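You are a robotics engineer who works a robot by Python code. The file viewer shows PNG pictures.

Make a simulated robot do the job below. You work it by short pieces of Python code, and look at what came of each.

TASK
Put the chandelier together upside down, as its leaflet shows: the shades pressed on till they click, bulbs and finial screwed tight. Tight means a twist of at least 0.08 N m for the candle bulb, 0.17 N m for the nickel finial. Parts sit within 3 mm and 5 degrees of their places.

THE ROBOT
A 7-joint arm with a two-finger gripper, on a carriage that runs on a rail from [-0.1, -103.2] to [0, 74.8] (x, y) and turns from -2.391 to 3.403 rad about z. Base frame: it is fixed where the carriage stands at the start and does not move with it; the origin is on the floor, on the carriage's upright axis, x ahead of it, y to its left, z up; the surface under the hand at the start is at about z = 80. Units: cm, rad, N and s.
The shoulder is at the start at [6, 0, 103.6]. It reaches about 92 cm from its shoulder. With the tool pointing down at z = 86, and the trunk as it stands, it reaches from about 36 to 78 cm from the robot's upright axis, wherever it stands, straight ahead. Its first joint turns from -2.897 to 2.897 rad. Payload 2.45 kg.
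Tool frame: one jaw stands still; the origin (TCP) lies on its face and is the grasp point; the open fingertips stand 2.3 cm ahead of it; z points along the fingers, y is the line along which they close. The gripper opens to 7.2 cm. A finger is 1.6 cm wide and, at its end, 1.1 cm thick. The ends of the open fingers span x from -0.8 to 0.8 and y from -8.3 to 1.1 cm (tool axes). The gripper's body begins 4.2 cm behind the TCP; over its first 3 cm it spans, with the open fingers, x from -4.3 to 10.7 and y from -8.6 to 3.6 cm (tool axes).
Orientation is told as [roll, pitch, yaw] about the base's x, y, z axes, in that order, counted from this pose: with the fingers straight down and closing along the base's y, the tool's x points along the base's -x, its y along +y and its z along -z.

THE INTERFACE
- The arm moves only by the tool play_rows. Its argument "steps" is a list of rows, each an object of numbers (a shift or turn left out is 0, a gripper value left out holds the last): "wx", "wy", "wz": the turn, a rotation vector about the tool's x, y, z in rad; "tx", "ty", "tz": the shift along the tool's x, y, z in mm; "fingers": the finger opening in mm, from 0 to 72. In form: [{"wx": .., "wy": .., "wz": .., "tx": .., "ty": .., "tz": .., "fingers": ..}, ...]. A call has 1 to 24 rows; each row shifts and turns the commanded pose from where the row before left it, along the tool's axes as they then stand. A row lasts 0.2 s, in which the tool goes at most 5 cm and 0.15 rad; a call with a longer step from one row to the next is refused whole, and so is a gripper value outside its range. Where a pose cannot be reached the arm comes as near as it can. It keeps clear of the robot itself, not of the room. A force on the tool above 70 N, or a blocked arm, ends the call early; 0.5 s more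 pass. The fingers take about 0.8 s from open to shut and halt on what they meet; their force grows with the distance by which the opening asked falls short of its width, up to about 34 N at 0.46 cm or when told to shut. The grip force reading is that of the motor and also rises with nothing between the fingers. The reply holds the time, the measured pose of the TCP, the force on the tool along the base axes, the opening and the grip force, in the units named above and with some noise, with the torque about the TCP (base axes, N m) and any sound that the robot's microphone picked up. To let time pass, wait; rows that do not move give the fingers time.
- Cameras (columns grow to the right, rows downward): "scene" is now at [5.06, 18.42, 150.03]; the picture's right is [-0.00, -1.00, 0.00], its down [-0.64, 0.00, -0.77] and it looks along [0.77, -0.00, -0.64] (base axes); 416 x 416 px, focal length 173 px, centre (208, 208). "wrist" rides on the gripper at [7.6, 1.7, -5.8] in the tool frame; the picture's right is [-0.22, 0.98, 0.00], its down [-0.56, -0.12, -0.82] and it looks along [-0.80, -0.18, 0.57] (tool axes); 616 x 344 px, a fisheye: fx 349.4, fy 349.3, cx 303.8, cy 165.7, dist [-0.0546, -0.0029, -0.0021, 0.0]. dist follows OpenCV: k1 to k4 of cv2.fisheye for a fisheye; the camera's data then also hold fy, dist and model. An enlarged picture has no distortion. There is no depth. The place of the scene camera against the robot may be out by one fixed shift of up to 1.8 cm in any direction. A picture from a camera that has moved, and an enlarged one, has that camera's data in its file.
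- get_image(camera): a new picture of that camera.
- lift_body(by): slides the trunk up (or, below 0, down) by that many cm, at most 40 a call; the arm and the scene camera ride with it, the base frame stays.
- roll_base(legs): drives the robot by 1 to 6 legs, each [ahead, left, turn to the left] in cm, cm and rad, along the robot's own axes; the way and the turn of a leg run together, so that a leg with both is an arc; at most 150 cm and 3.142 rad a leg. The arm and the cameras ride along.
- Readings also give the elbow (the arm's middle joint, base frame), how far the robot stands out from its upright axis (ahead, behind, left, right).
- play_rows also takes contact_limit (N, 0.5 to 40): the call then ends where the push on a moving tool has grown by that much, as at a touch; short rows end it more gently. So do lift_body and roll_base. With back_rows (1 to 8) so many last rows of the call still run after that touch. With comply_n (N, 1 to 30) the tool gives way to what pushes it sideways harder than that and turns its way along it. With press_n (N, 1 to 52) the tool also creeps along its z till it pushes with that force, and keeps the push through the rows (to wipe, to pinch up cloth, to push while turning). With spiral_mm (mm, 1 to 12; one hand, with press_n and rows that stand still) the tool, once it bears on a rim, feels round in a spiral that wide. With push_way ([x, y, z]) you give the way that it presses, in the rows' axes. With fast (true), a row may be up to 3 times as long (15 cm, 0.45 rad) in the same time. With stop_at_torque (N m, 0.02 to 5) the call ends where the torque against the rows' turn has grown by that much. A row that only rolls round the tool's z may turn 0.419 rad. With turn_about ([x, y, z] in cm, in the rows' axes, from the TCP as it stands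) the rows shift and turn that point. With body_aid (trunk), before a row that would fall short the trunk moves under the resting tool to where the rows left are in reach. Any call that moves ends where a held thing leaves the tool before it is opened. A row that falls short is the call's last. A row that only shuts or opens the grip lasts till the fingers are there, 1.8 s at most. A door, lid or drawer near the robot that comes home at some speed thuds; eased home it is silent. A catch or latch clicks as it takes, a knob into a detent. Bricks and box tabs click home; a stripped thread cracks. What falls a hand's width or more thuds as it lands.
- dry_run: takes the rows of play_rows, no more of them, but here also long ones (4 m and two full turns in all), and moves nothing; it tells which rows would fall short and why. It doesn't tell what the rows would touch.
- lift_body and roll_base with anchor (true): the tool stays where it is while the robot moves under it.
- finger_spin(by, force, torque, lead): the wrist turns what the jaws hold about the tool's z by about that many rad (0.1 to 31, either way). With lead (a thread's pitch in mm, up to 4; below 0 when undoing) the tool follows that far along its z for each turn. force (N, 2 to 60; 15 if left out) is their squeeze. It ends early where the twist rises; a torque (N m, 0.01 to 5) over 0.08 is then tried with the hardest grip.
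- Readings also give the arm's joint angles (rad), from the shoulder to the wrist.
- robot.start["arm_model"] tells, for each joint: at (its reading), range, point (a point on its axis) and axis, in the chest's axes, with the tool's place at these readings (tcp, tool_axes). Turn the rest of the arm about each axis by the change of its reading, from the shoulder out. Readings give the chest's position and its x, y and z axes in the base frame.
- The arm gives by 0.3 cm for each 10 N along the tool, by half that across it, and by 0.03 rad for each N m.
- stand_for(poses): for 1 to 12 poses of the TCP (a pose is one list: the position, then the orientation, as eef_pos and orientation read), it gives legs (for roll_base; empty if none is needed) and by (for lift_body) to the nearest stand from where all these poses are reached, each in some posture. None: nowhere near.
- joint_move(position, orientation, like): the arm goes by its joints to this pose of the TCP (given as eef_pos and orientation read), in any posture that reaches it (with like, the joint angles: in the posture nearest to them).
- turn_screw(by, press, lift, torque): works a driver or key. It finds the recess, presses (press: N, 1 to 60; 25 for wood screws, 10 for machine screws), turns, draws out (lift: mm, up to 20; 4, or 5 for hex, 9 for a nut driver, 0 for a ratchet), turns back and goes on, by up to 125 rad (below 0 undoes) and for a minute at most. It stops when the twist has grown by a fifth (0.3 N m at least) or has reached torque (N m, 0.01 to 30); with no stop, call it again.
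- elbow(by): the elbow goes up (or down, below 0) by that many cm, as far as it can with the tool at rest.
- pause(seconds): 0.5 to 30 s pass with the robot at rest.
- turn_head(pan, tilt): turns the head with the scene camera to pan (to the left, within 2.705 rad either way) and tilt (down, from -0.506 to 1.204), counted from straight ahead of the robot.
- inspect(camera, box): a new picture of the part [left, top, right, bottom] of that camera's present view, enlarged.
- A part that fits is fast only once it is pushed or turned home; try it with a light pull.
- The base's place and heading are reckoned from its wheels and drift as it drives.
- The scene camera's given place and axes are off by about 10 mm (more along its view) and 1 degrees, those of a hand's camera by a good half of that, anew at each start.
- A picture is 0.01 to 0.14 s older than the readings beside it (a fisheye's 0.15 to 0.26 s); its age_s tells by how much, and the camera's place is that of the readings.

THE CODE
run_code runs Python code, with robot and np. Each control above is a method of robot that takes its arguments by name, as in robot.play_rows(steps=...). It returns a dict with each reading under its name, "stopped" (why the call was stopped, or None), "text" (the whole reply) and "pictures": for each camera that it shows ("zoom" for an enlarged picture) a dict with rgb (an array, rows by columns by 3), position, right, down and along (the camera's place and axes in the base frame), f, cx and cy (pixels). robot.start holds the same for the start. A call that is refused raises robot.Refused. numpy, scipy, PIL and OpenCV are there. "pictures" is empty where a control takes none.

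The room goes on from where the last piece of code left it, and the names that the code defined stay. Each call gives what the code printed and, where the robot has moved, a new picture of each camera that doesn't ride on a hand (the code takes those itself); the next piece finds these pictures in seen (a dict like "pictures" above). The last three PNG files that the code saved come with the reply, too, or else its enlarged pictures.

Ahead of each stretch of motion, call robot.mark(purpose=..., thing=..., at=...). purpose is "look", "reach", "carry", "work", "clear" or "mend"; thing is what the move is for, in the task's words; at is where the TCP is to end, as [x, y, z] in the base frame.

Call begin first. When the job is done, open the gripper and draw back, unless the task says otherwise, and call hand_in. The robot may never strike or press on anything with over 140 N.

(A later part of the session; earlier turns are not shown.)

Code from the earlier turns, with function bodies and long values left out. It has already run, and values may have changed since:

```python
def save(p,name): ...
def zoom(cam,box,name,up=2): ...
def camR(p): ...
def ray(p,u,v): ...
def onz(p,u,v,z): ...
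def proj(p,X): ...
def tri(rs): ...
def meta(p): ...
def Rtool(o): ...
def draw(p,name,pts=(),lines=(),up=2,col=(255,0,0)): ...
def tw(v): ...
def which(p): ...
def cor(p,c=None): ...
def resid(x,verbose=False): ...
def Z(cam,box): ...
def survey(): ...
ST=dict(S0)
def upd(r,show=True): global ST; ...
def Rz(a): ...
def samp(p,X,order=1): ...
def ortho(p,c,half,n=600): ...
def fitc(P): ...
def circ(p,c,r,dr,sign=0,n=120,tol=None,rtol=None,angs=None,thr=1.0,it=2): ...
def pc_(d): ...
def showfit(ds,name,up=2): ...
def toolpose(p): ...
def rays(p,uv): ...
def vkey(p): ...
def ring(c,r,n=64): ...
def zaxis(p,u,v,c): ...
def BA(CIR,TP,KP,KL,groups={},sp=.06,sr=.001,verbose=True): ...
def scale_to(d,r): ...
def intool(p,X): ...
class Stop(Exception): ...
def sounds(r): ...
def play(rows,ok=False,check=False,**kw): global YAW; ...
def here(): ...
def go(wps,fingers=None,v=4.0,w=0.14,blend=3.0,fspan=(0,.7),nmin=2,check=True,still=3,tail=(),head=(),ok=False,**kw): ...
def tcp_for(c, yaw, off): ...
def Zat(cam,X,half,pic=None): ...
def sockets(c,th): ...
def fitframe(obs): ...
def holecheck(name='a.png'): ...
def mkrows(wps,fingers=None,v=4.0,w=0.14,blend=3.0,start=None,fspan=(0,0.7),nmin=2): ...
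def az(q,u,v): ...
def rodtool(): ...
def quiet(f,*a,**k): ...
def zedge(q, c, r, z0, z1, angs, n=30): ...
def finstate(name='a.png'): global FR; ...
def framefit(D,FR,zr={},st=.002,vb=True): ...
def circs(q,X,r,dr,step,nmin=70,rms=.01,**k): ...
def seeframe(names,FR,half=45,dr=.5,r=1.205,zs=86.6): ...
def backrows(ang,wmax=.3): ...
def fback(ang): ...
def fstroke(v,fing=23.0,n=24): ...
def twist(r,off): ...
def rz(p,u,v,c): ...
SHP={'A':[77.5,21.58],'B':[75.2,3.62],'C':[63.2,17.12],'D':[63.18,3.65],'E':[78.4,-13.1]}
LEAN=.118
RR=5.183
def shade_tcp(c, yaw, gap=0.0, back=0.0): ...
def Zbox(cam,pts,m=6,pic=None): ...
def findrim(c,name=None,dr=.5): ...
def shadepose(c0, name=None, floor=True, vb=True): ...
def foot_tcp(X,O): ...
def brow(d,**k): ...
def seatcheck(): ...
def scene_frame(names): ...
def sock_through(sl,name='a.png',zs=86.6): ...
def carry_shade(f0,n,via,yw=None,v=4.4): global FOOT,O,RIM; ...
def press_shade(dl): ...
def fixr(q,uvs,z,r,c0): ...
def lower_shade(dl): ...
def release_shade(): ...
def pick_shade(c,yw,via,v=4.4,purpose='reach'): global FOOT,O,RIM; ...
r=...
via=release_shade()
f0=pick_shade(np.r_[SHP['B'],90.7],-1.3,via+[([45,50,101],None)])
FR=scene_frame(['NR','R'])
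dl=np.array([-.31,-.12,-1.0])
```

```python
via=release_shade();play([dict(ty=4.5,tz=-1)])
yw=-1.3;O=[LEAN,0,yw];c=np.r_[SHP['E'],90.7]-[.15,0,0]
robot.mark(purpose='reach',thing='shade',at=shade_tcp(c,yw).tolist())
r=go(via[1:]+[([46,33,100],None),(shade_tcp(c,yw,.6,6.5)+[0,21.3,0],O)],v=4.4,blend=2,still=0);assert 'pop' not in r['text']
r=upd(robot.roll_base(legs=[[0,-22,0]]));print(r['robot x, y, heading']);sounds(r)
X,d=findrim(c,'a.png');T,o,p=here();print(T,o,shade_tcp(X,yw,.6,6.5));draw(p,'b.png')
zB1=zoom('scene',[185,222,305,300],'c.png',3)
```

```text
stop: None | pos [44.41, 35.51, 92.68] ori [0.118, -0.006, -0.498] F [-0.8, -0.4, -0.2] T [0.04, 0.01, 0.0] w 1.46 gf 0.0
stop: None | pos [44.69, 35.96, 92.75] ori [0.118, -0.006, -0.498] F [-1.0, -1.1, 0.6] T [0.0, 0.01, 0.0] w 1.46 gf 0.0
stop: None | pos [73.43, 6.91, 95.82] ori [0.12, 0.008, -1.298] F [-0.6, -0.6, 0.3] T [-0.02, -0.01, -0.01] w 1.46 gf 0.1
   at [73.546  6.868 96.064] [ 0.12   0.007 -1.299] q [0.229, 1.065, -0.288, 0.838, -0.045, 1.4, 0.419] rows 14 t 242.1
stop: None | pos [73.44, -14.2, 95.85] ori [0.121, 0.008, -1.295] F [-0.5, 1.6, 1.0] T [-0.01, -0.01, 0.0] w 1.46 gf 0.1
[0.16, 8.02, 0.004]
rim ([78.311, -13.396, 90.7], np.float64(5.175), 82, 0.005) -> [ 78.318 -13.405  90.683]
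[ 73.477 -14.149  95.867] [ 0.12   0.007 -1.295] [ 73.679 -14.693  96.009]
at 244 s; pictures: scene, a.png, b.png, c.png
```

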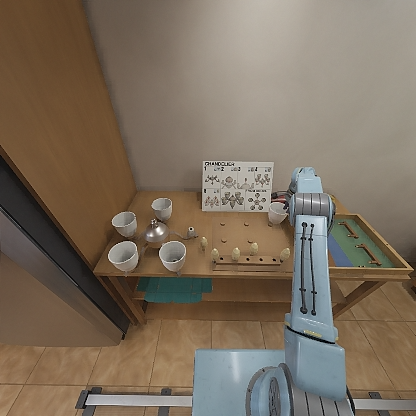

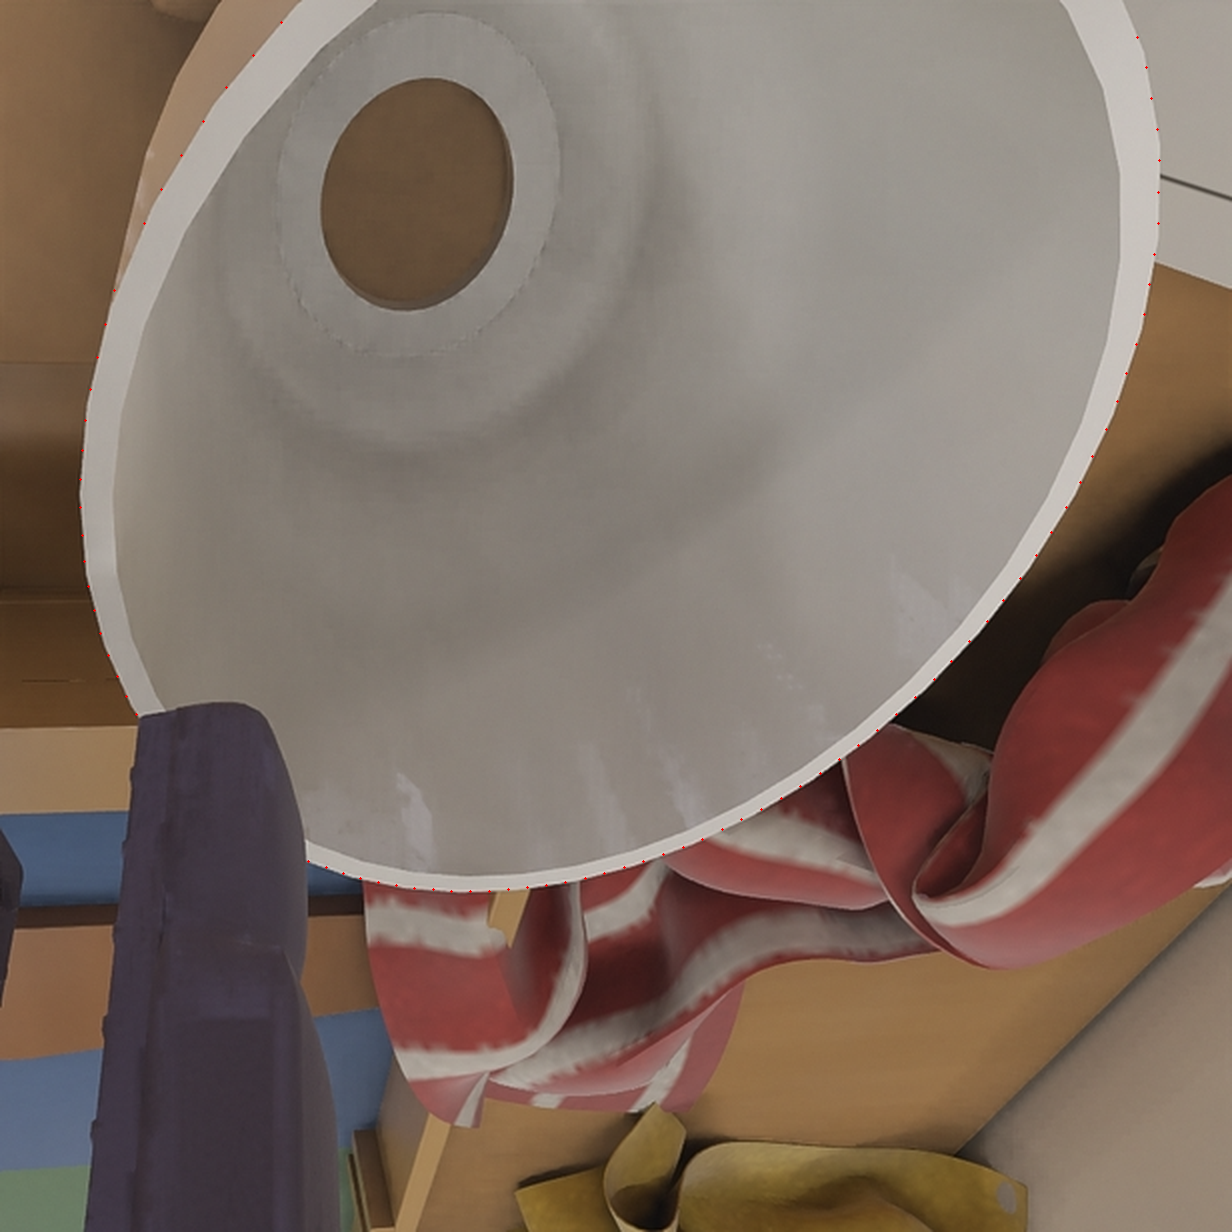

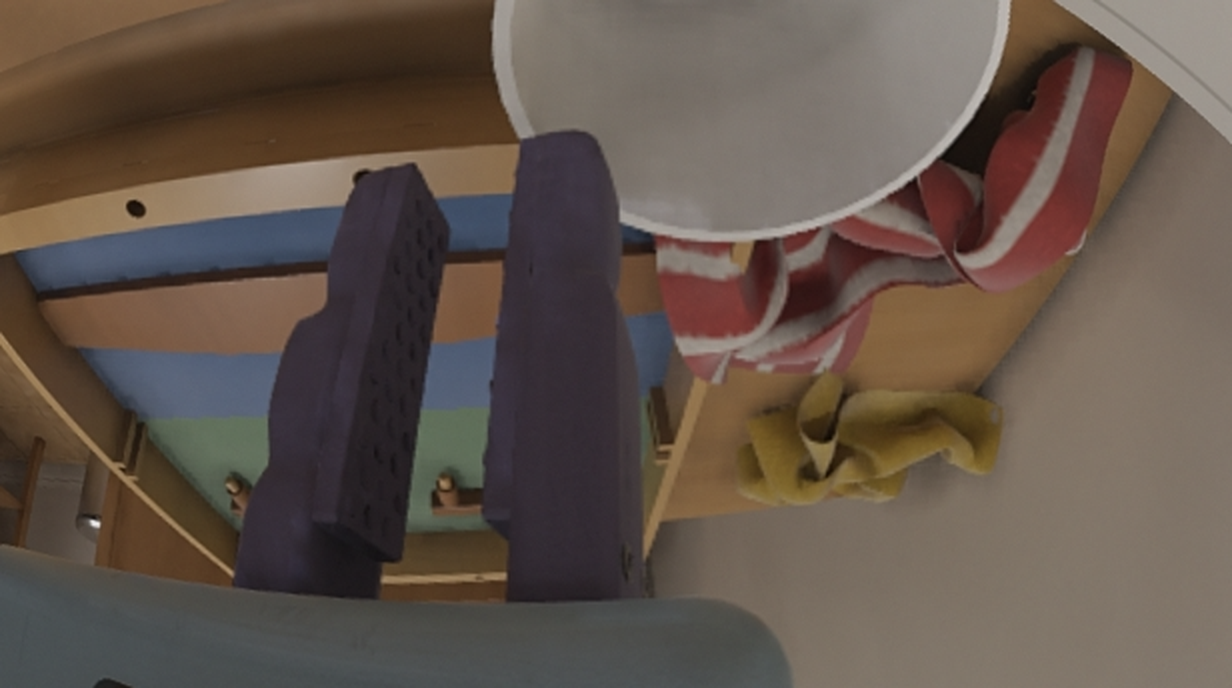

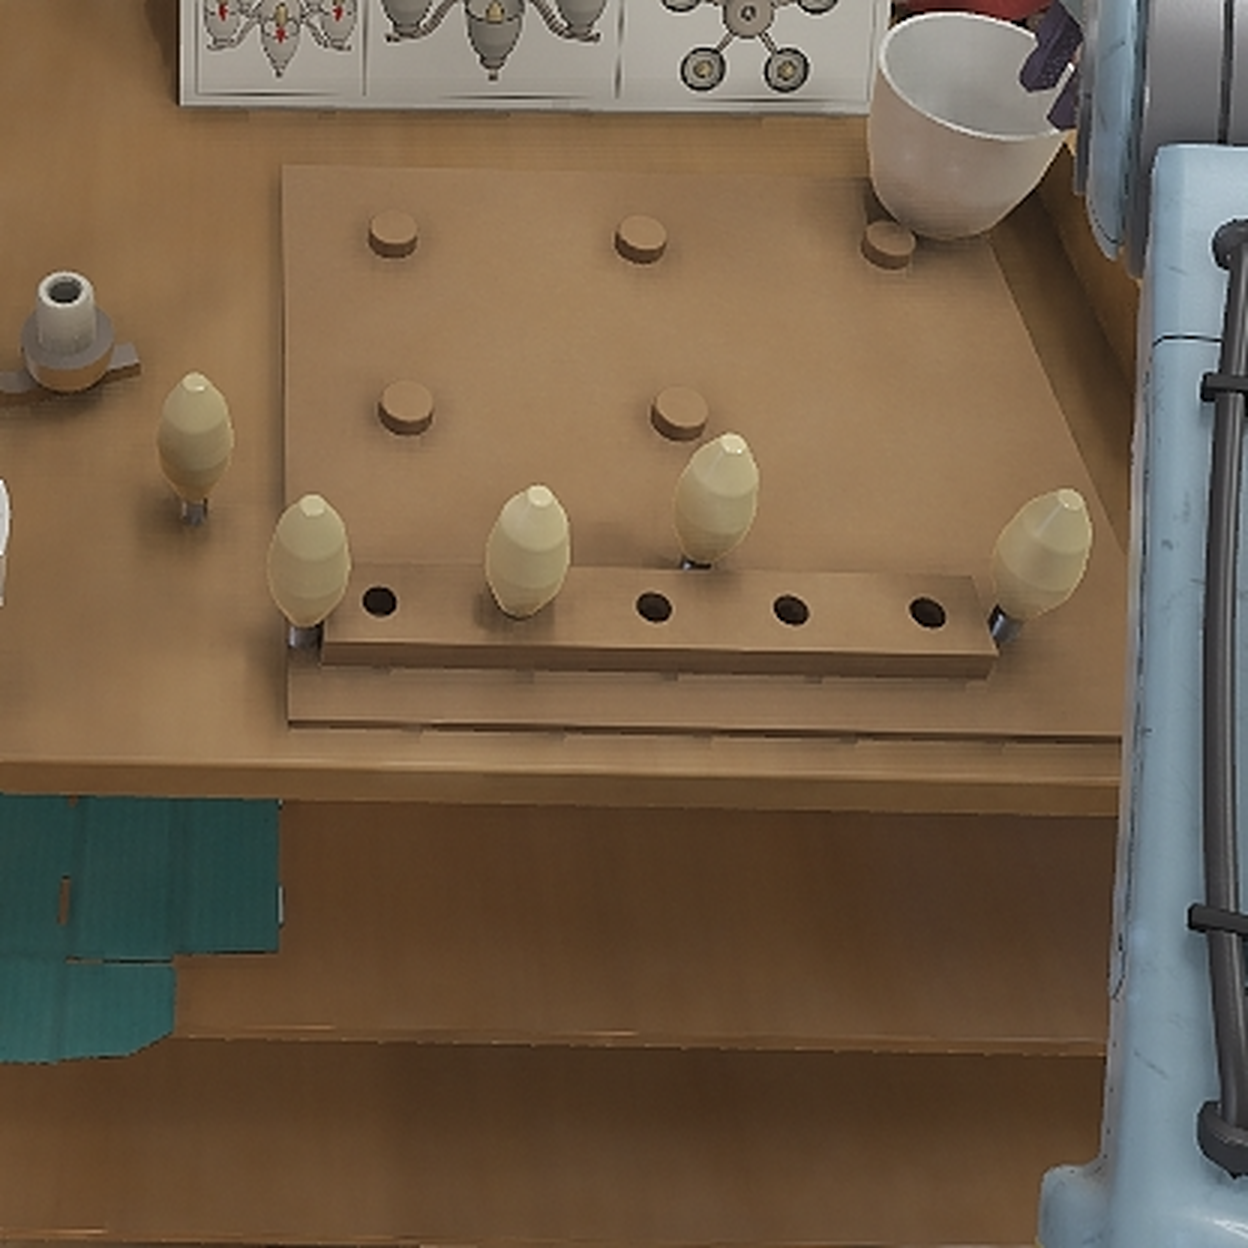

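```python
def scene_rims(names,socks=()):
    S=sockets(FR[:2],FR[2]);obs={}
    for n in names:
        c=S[n]+[0,0,6.83];qq=Zat('scene',c,25);dd=circ(qq,c,RR,.6,sign=-1,rtol=.12)
        if dd is not None and dd['n']>80: obs[n]=dd['c']
    for n in socks:
        qq=Zat('scene',S[n],25);dd=circ(qq,S[n],1.21,.5,sign=-1,rtol=.12)
        if dd is not None and dd['n']>70: obs[n]=dd['c']
    x,e=fitframe(obs);print('scene frame',list(obs),x,round(e,3));return x
FR=scene_rims(['F','L','NL','NR'],['R'])
BUL={'b1':[57.48,27.39,89.85],'b2':[50.55,22.45,90.55],'b3':[51.2,13.2,90.55],'b4':[54.05,4.68,90.55],'b5':[51.5,-8.62,90.55]}
BZ={n:Zat('scene',np.array(c)-[0,0,4],20) for n,c in BUL.items()}
ex=Rtool(O)[:,0]*-.15
go([(shade_tcp(X,yw,.55,3.5)+ex,O),(shade_tcp(X,yw,.22,.35)+ex,O)],v=1.8,blend=.8,still=2)
X2,d2=findrim(X);T,o,p=here();e=Rtool(o).T@(shade_tcp(X2,yw)-T);print('to go',e);assert np.abs(e).max()<.7
r=play([dict(tx=e[0]*10-1,ty=e[1]*10+.3,fingers=8),dict(fingers=0),{}]);assert .1<r['grip_width']<.5
c,ax,q=shadepose(X2,'b.png');FOOT=intool(q,c-10*ax);RIM=intool(q,c);f0=c-10*ax
sl=sockets(FR[:2],FR[2])['R']-[.15,0,0];O0=O;O=[LEAN,0,-.2]
robot.mark(purpose='carry',thing='shade',at=foot_tcp(sl-[0,0,3.2],O).tolist())
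go([(foot_tcp(f0+[0,0,6],O0),O0),(foot_tcp([71,3,92.5],[LEAN,0,-.9]),[LEAN,0,-.9]),(foot_tcp(sl+[0,0,7],O),O),(foot_tcp(sl+[0,0,.8],O),O)],v=4.2,blend=2.2,still=2)
T,o,p=here();c,ax,q=shadepose(T+Rtool(o)@RIM,'b.png');print('foot moved in hand by',intool(q,c-10*ax)-FOOT)
dl,d=sock_through(sl)
```

```text
scene frame ['F', 'L', 'NL', 'NR', 'R'] [60.11  49.418  0.029] 0.019
stop: None | pos [74.12, -14.67, 89.88] ori [0.118, -0.003, -1.302] F [-0.3, 0.0, -1.3] T [-0.01, 0.04, 0.0] w 1.46 gf 0.1
   at [ 74.285 -14.757  89.871] [ 0.116 -0.002 -1.302] q [0.237, 1.157, -0.278, 0.826, -0.003, 1.293, 0.454] rows 8 t 245.8
rim ([78.495, -13.316, 90.683], np.float64(5.247), 95, 0.01) -> [ 78.445 -13.252  90.739]
to go [ 0.338 -0.272  0.301]
stop: None | pos [73.91, -14.52, 89.83] ori [0.122, -0.004, -1.301] F [1.1, 0.2, 2.2] T [-0.04, -0.1, -0.02] w 0.45 gf 32.1
shade rim [ 78.35  -13.601  90.665] axis [-0.005 -0.005  1.   ] n [101, 47] rms 0.017 | tool: rim [-0.186  4.633 -0.312] foot [-0.106  3.485  9.622]
stop: None | pos [64.16, 29.53, 96.85] ori [0.119, 0.006, -0.196] F [0.2, 0.0, -1.1] T [-0.08, 0.0, 0.01] w 0.45 gf 32.4
   at [64.15  29.515 96.773] [ 0.118  0.007 -0.198] q [-0.33, 0.801, -0.002, 1.342, -0.169, 1.11, 0.157] rows 19 t 251.2
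shade rim [65.238 33.966 97.623] axis [ 0.013 -0.004  1.   ] n [76, 46] rms 0.026 | tool: rim [-0.185  4.647 -0.305] foot [-0.111  3.481  9.626]
foot moved in hand by [-0.005 -0.004  0.004]
socket ([65.542, 34.1, 86.561], np.float64(0.904), 94, 0.003) foot [65.098 34.013 87.63 ] delta [ 0.444  0.087 -1.068]
at 251 s; pictures: scene, b.png, a.png
```

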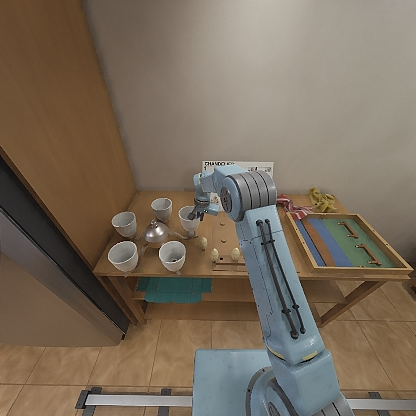

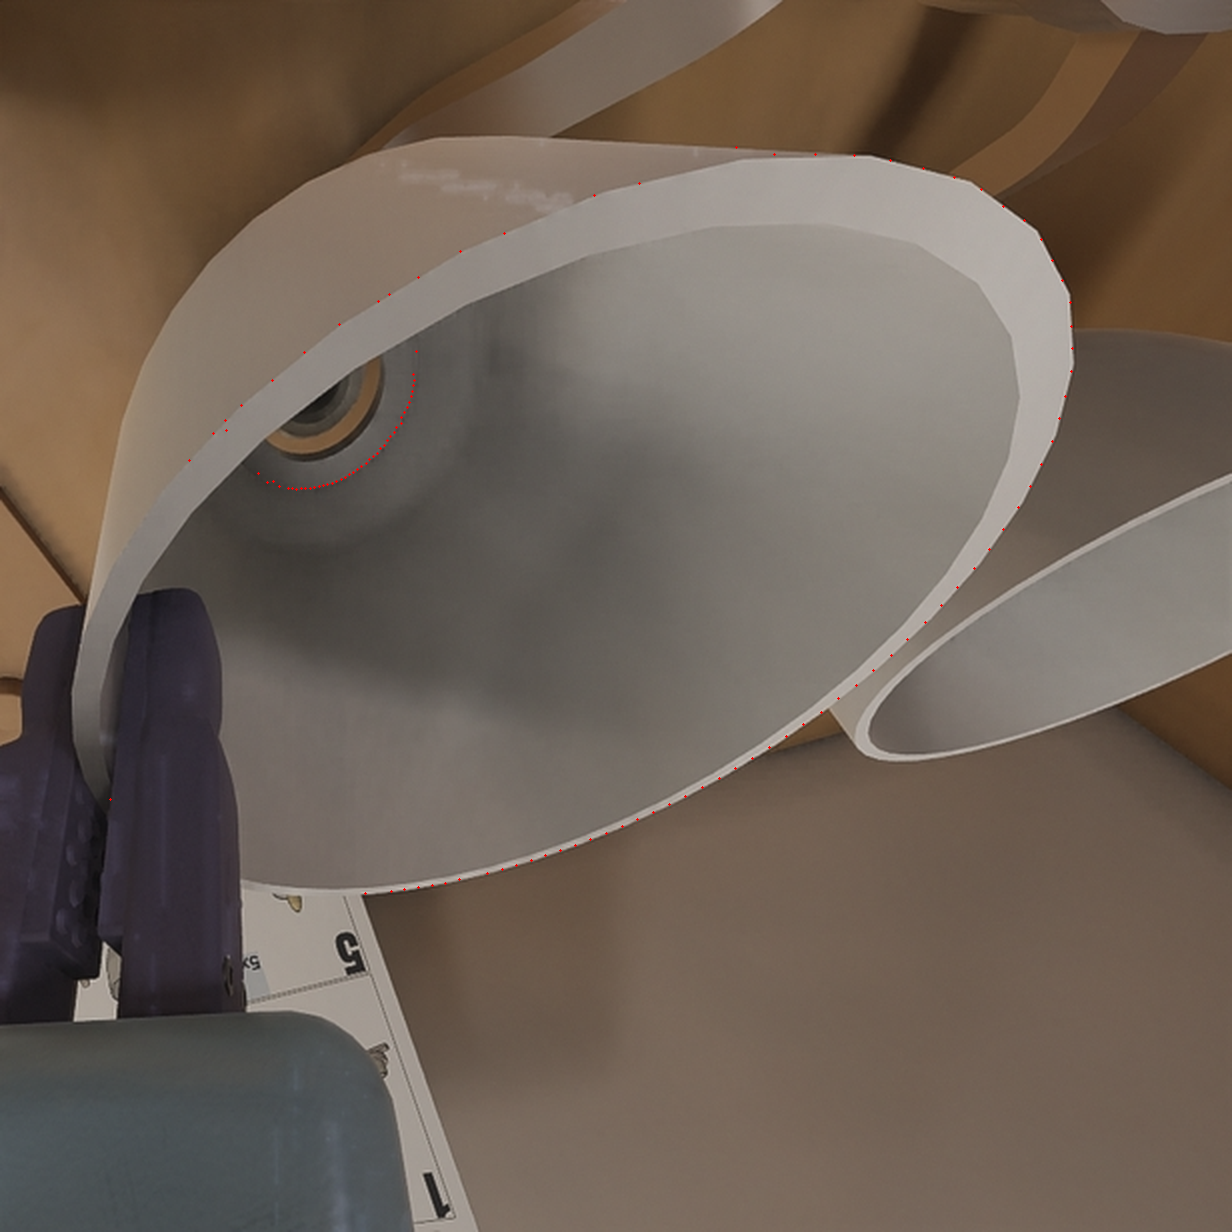

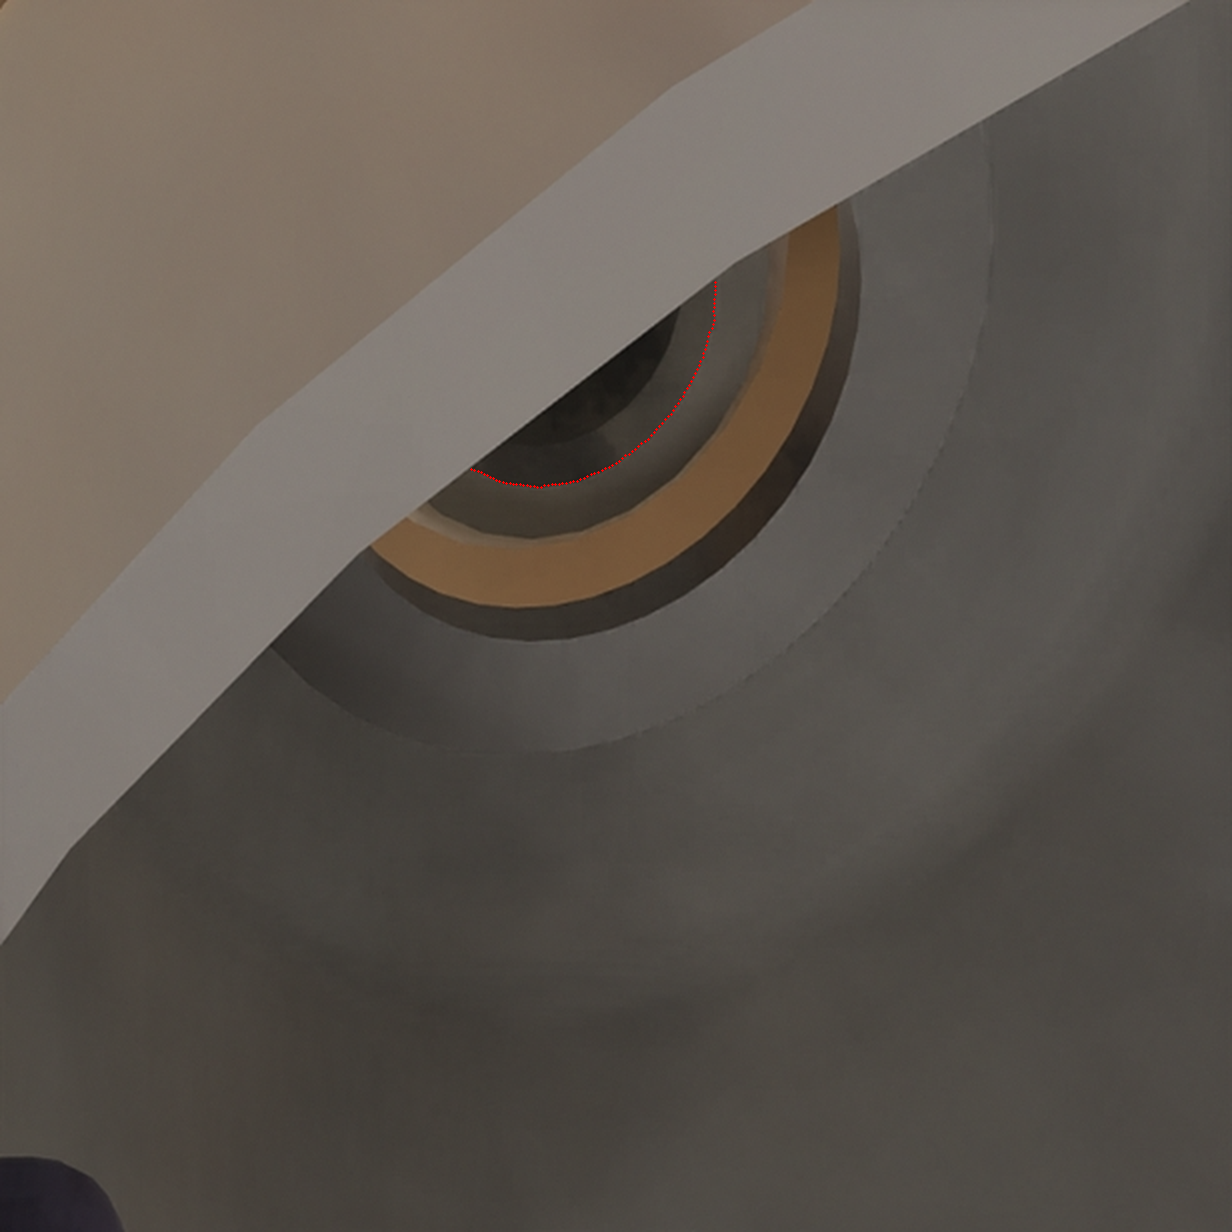

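```python
print(press_shade(np.array([.35,.08,-1.0])))
zz=zoom('scene',[100,185,215,300],'c.png',3)
wb=zoom('wrist',[0,0,130,170],'b.png')
```

```text
stop: stopped in row 15: the force on the tool changed by as much as was asked; the commanded pose now lies on the row's line, as far along as the tool got | pos [64.46, 29.54, 92.62] ori [0.119, 0.004, -0.196] F [-3.5, -3.1, -2.5] T [-0.13, -0.13, 0.06] w 0.45 gf 32.2
   >> heard: snap
rim - socket top [-0.011  0.004  6.824] socket [65.501 34.02  86.725] 112
stop: None | pos [64.47, 29.54, 92.62] ori [0.119, 0.004, -0.196] F [-3.6, -2.4, -3.1] T [-0.08, -0.13, 0.04] w 0.45 gf 32.1
rim - socket top [-0.012  0.003  6.826] socket [65.5   34.019 86.725] 113
True
at 255 s; pictures: scene, a.png, c.png, b.png
```

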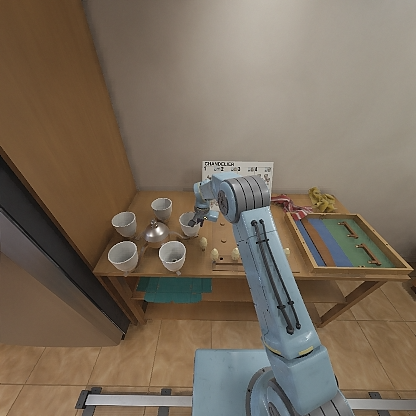

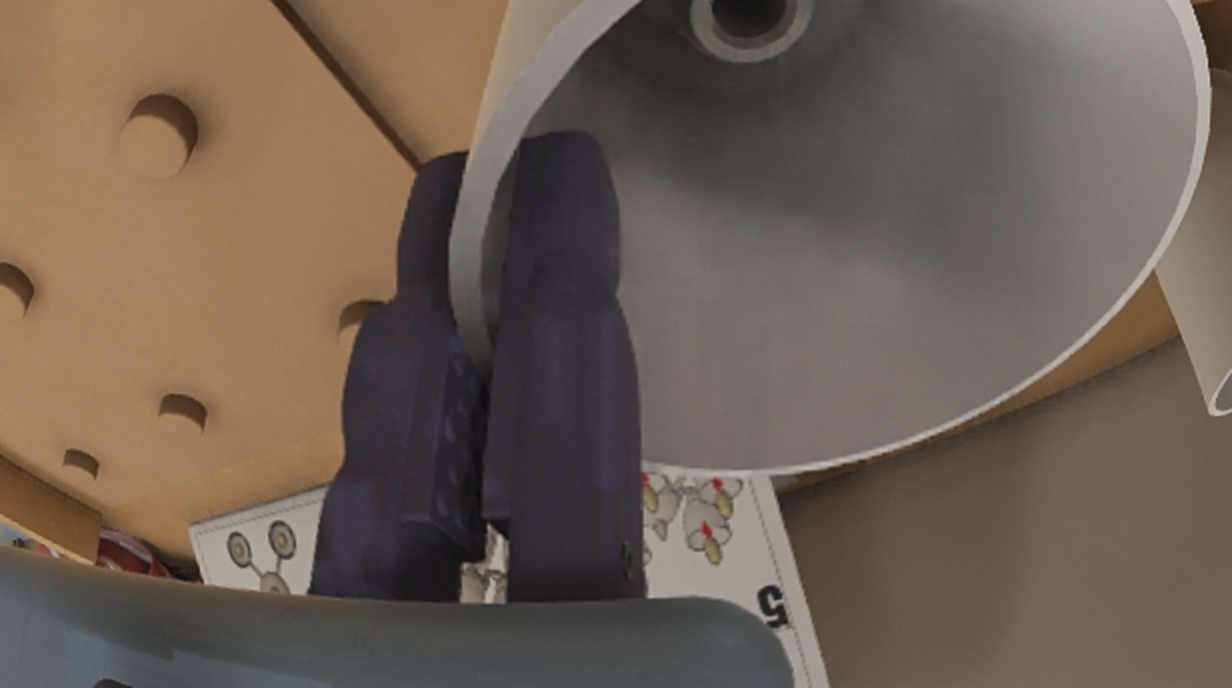

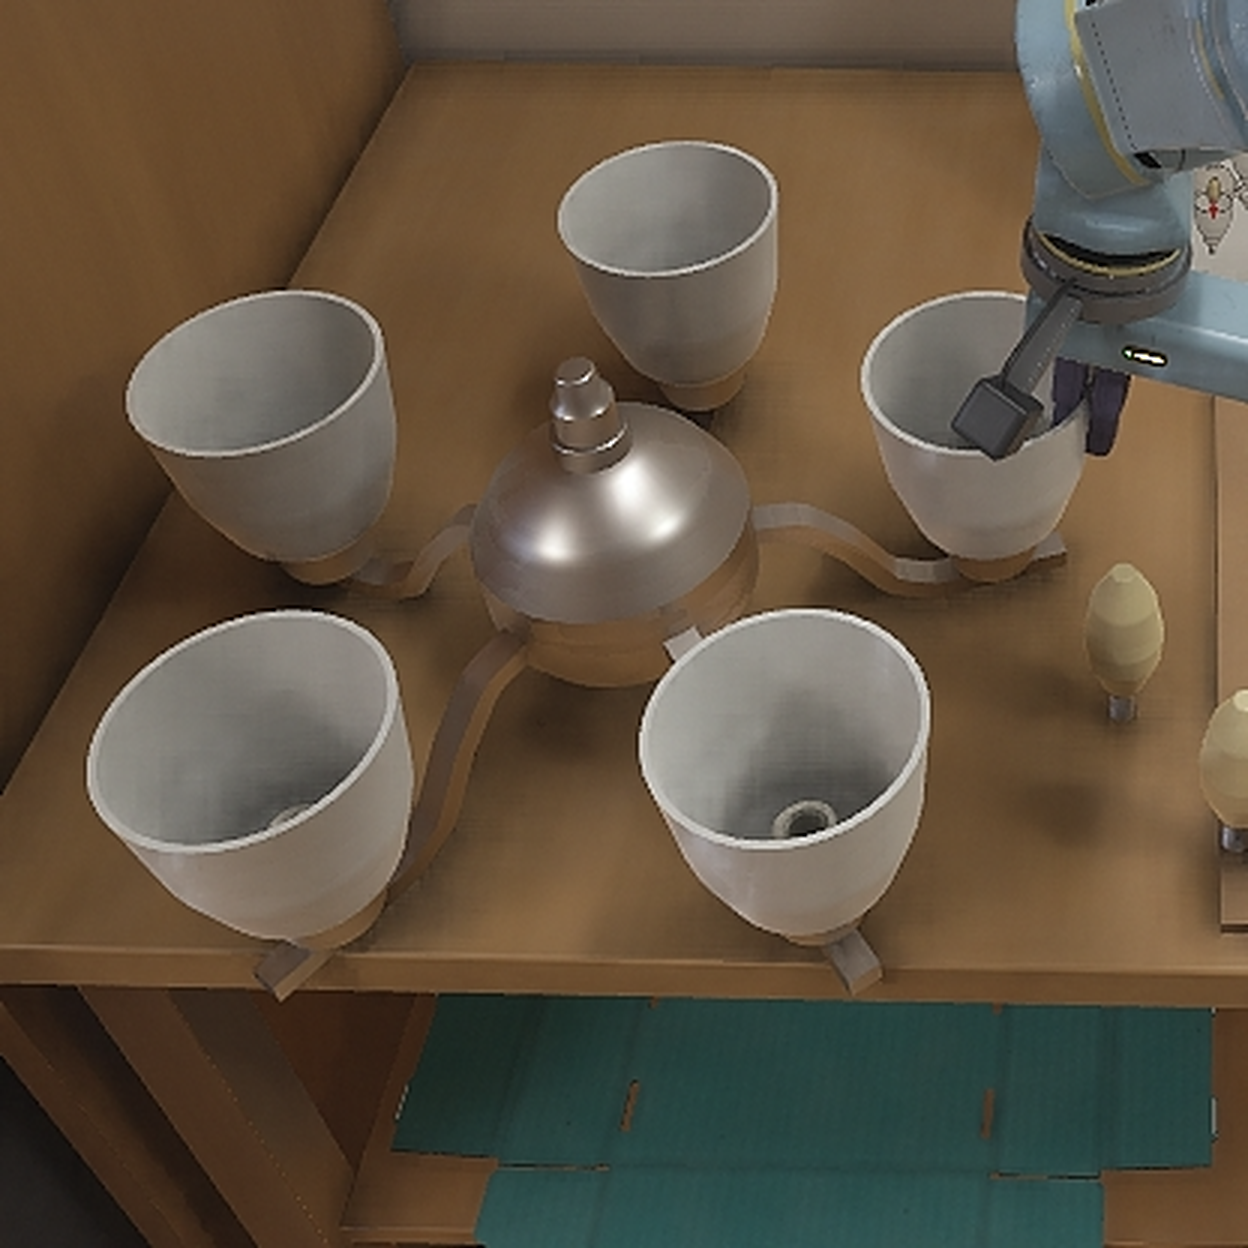

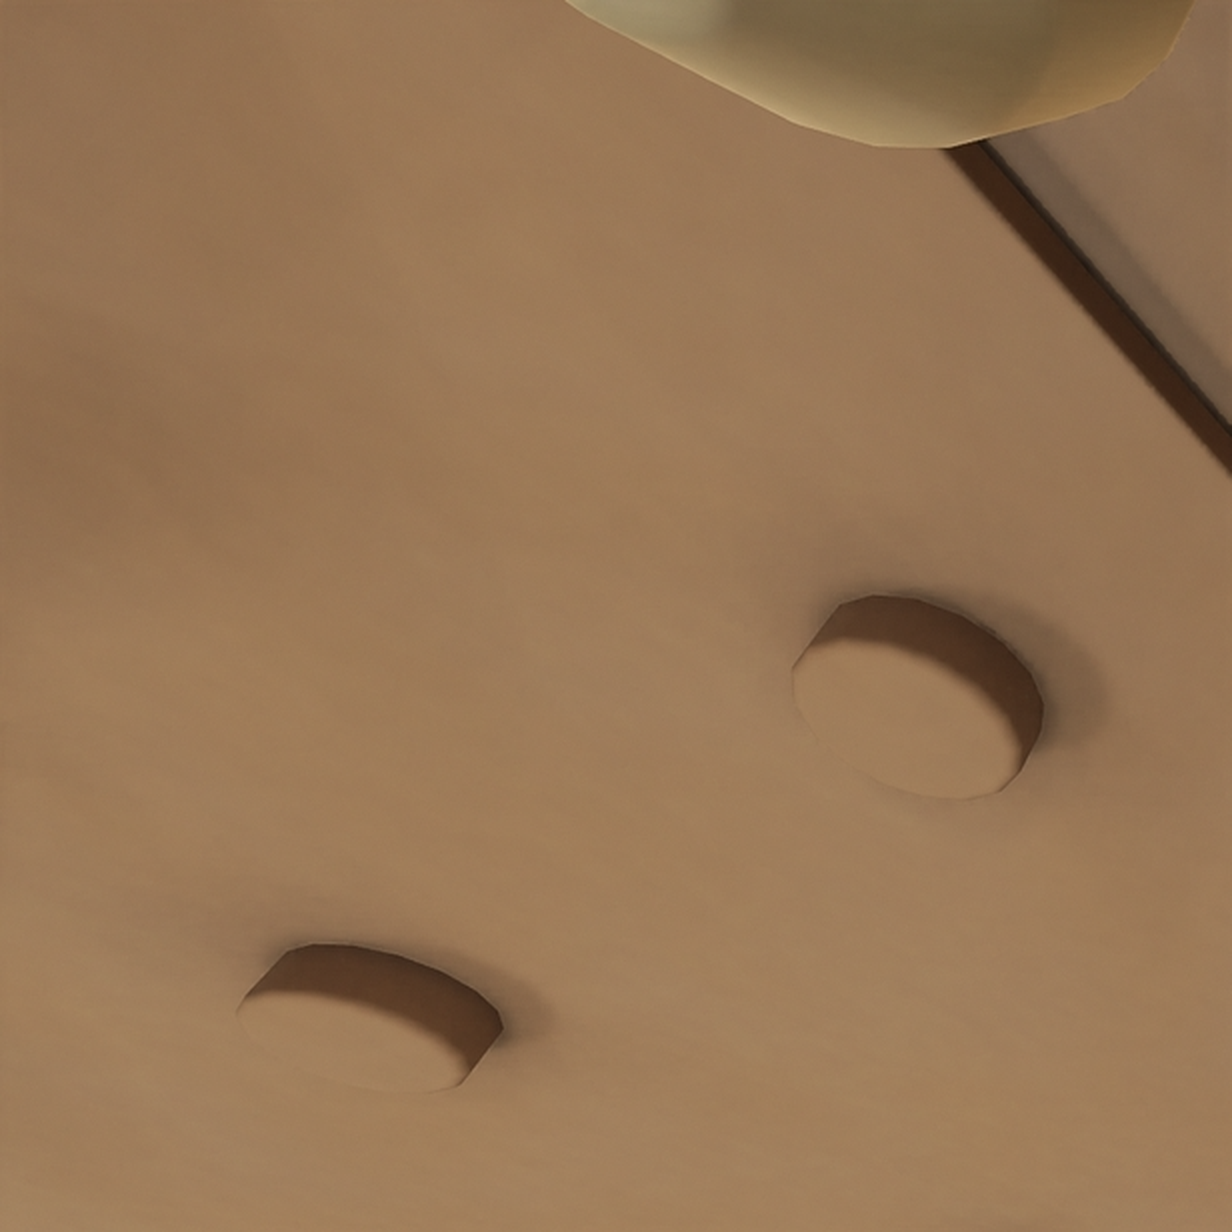

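```python
import inspect as _i
print({k:v for k,v in ST.items() if k not in('pictures','text')})
print(BUL)
p=robot.get_image(camera='scene')['pictures']['scene']
from PIL import Image
Image.fromarray(p['rgb']).resize((1040,1040),Image.LANCZOS).save('s.png')
```

```text
{'stopped': None, 'time_s': 255.3, 'eef_pos': [64.47, 29.54, 92.62], 'orientation': [0.119, 0.004, -0.196], 'ft_force': [-3.6, -2.4, -3.1], 'mean force': [-3.99, -2.68, -4.01], 'ft_torque': [-0.08, -0.13, 0.04], 'grip_width': 0.45, 'finger_force': 32.1, 'joint angles': [-0.326, 0.859, 0.003, 1.36, -0.14, 1.016, 0.176], 'elbow': [37.31, 18.1, 126.96], "joints allow a turn about the tool's z of": [4.363, -3.665], 'trunk travel left (down, up)': [-51.9, 7.1], 'robot x, y, heading': [-0.02, 7.2, 0.003], 'stands out': [69.8, 22.8, 88.5, 131.6], 'chest position': [-0.01, 7.37, 103.66], 'chest axes': [[1.0, 0.0041, 0.0001], [-0.0041, 1.0, 0.0001], [-0.0001, -0.0001, 1.0]], 'head pan, tilt': [-0.003, 0.693]}
{'b1': [57.48, 27.39, 89.85], 'b2': [50.55, 22.45, 90.55], 'b3': [51.2, 13.2, 90.55], 'b4': [54.05, 4.68, 90.55], 'b5': [51.5, -8.62, 90.55]}
at 255 s; pictures: s.png
```

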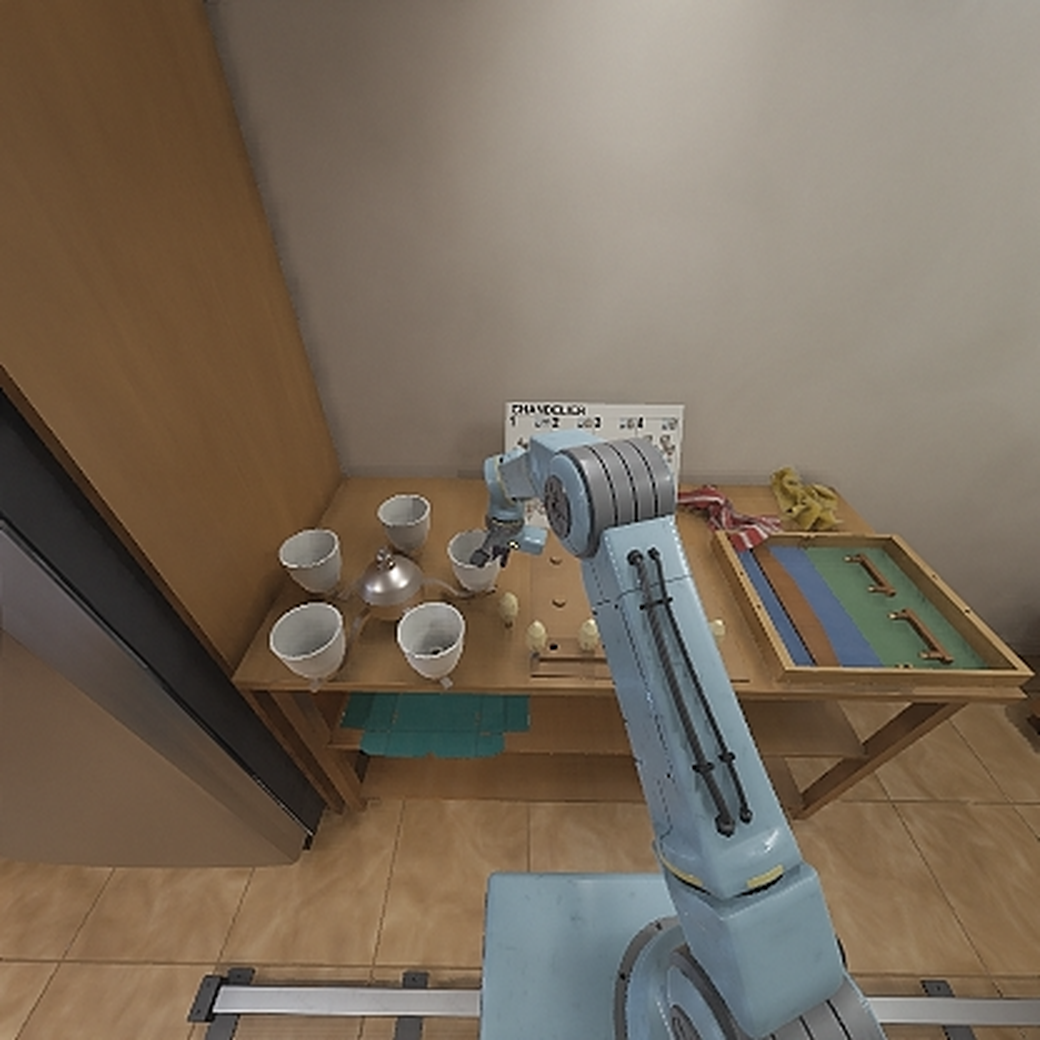

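```python
z1=Zat('scene',np.array(BUL['b1'])-[0,0,5],14);z2=Zat('scene',np.array(BUL['b2'])-[0,0,5],14)
print(z1['rgb'].shape,z1['f'])
draw(z1,'a.png',up=2);draw(z2,'b.png',up=2)
T,o,p=here();draw(p,'w.png',up=2)
```

```text
(416, 416, 3) 2567.3
at 255 s; pictures: a.png, b.png, w.png
```

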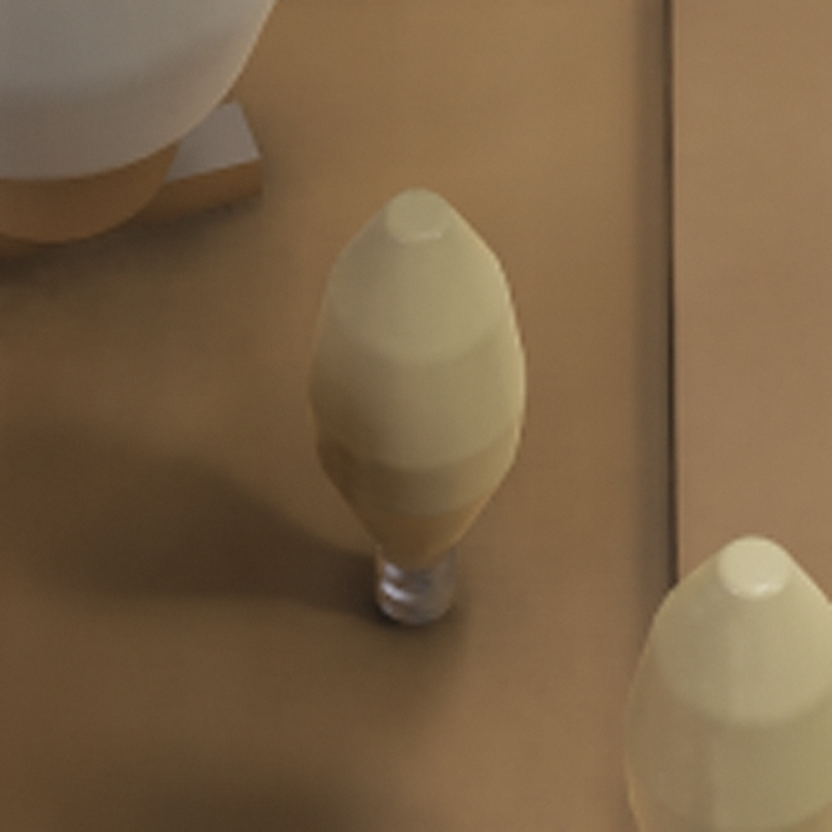

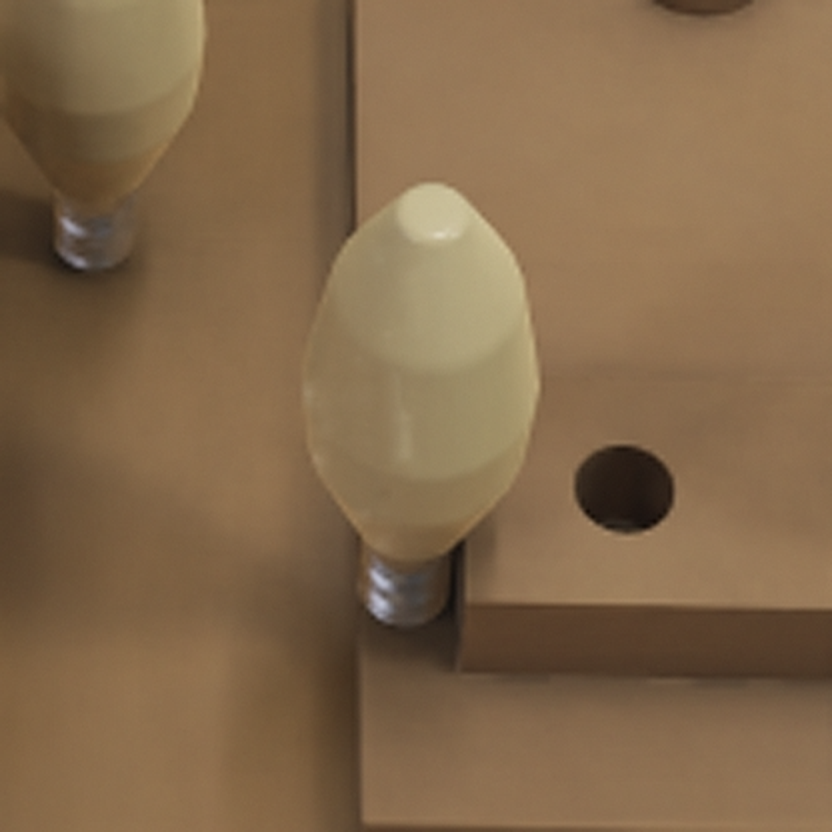

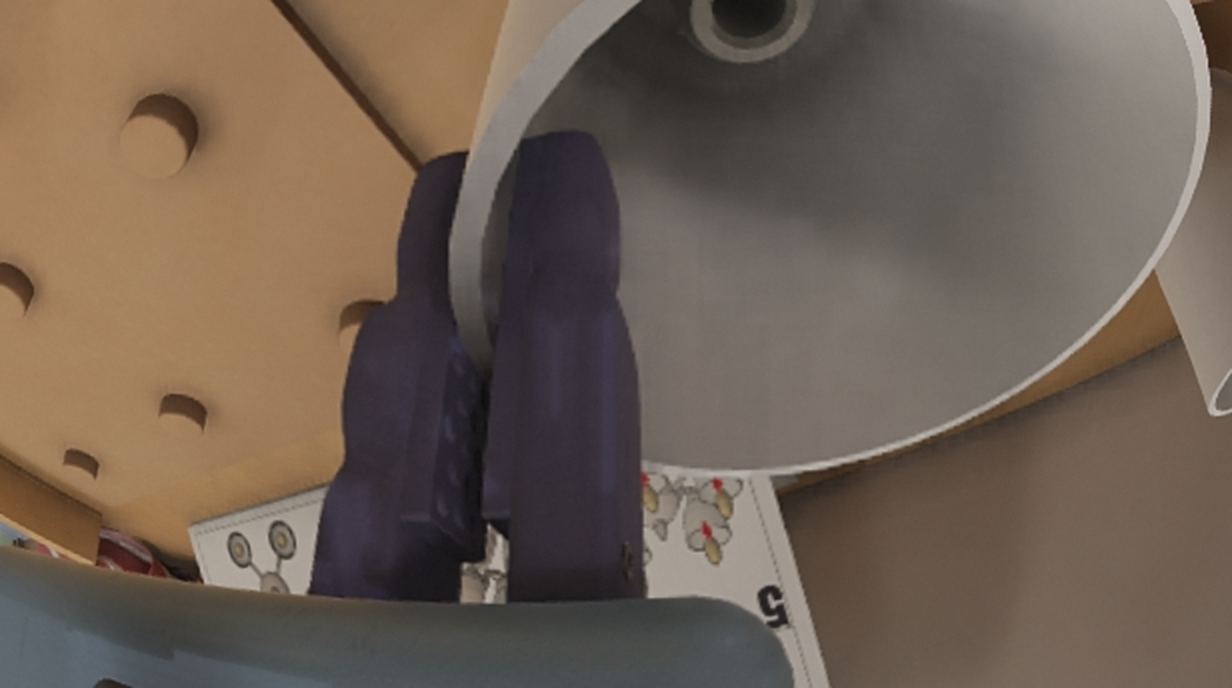

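```python
def prof(z,tipuv,botfront,rb,zb,rings):
    pc=cor(z)
    B=onz(pc,botfront[0]/2,botfront[1]/2,zb);d=B[:2]-pc['position'][:2];d/=np.linalg.norm(d);c=B[:2]+d*rb
    print('c',c,'tip',zaxis(z,tipuv[0]/2,tipuv[1]/2,c))
    out=[]
    for (uf,vf),(us,vs) in rings:
        r=rz(z,us/2,vs/2,c)[0];zz=zaxis(z,uf/2,vf/2,c-d*r)[2];out.append((r,zz-zb));print(r,zz-zb)
    return c,out
c,o_=prof(z1,(416,215),(414,625),.62,80,[((416,243),(446,215)),((416,243),(386,215)),((416,360),(506,285)),((416,360),(327,285)),((416,468),(525,380)),((416,468),(309,380)),((416,516),(518,440)),((416,516),(315,440)),((414,620),(376,585)),((414,620),(455,585))])
c2,o2=prof(z2,(431,211),(405,626),.62,80.7,[((431,241),(463,211)),((431,241),(399,211)),((424,372),(524,280)),((424,372),(331,280)),((420,481),(540,380)),((420,481),(302,380)),((417,528),(528,445)),((417,528),(309,445)),((405,620),(362,585)),((405,620),(449,585))])
```

```text
c [57.589 27.423] tip [57.589 27.429 89.581]
0.454 9.466150949568075
0.465 9.479370176341519
1.398 7.8383125193574585
1.381 7.816943997833036
1.734 5.6128087375010836
1.682 5.544674911959532
1.648 4.28373702640458
1.601 4.221005834763645
0.63 0.15035149678402604
0.673 0.21009305550433055
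c [50.707 22.376] tip [50.714 22.458 90.294]
0.371 9.401092545711379
0.535 9.625407624941673
1.324 7.623296019233194
1.446 7.798834162664477
1.696 5.488472469109979
1.792 5.632563554671563
1.616 4.172421730627136
1.638 4.206053528050518
0.708 0.303193808506137
0.626 0.17321247086040614
at 255 s; pictures: none, as the robot has not moved
```

```python
import types
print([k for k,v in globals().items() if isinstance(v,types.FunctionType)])
BL=9.55;BR=1.73;GH=6.5
BB={'b1':[57.59,27.42,80.0],'b2':[50.71,22.42,80.7],'b3':[51.36,13.15,80.7],'b4':[54.2,4.6,80.7],'b5':[51.65,-8.72,80.7]}
via=release_shade(); r=play([dict(ty=4.5,tz=-1)])
assert 'pop' not in r['text']
yw=1.4;B=np.array(BB['b5']);G=tcp_for(B+[-.1,0,GH],yw,[0,-(BR+1.0),0])
robot.mark(purpose='reach',thing='candle bulb',at=G.tolist())
T,o,_=here();wps=via[1:]+[(G+[0,0,9.5],yw),(G,yw)]
print(len(mkrows(wps,56,4.5,.145,3.,start=(T,o),fspan=(.25,.7))))
r=go(wps,fingers=56,v=4.5,w=.145,fspan=(.25,.7),still=2)
T,o,p=here();draw(p,'w.png',up=2);z=Zat('scene',B+[0,0,6],20);draw(z,'a.png',up=2)
```

```text
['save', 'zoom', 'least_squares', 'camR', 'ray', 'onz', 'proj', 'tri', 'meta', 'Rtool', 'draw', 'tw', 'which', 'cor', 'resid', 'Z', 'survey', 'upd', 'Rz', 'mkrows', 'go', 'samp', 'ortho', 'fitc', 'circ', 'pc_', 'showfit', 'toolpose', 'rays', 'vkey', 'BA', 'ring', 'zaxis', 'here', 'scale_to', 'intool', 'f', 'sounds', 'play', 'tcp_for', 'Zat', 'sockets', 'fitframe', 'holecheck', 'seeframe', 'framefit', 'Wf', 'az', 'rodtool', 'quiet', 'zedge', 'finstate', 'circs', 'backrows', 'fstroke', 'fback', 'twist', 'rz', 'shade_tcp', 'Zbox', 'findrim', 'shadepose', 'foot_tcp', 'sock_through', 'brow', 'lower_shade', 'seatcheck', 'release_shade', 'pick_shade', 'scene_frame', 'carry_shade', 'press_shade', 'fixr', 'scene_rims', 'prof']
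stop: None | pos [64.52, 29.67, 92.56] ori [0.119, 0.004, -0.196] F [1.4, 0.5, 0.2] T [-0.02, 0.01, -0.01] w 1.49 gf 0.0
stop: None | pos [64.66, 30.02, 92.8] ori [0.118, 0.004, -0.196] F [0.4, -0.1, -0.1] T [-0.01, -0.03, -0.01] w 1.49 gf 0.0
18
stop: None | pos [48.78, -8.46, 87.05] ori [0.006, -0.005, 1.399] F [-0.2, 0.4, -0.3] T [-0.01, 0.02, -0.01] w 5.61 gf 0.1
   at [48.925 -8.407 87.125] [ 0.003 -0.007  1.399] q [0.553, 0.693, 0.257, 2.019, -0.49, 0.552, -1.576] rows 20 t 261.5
at 262 s; pictures: scene, w.png, a.png
```

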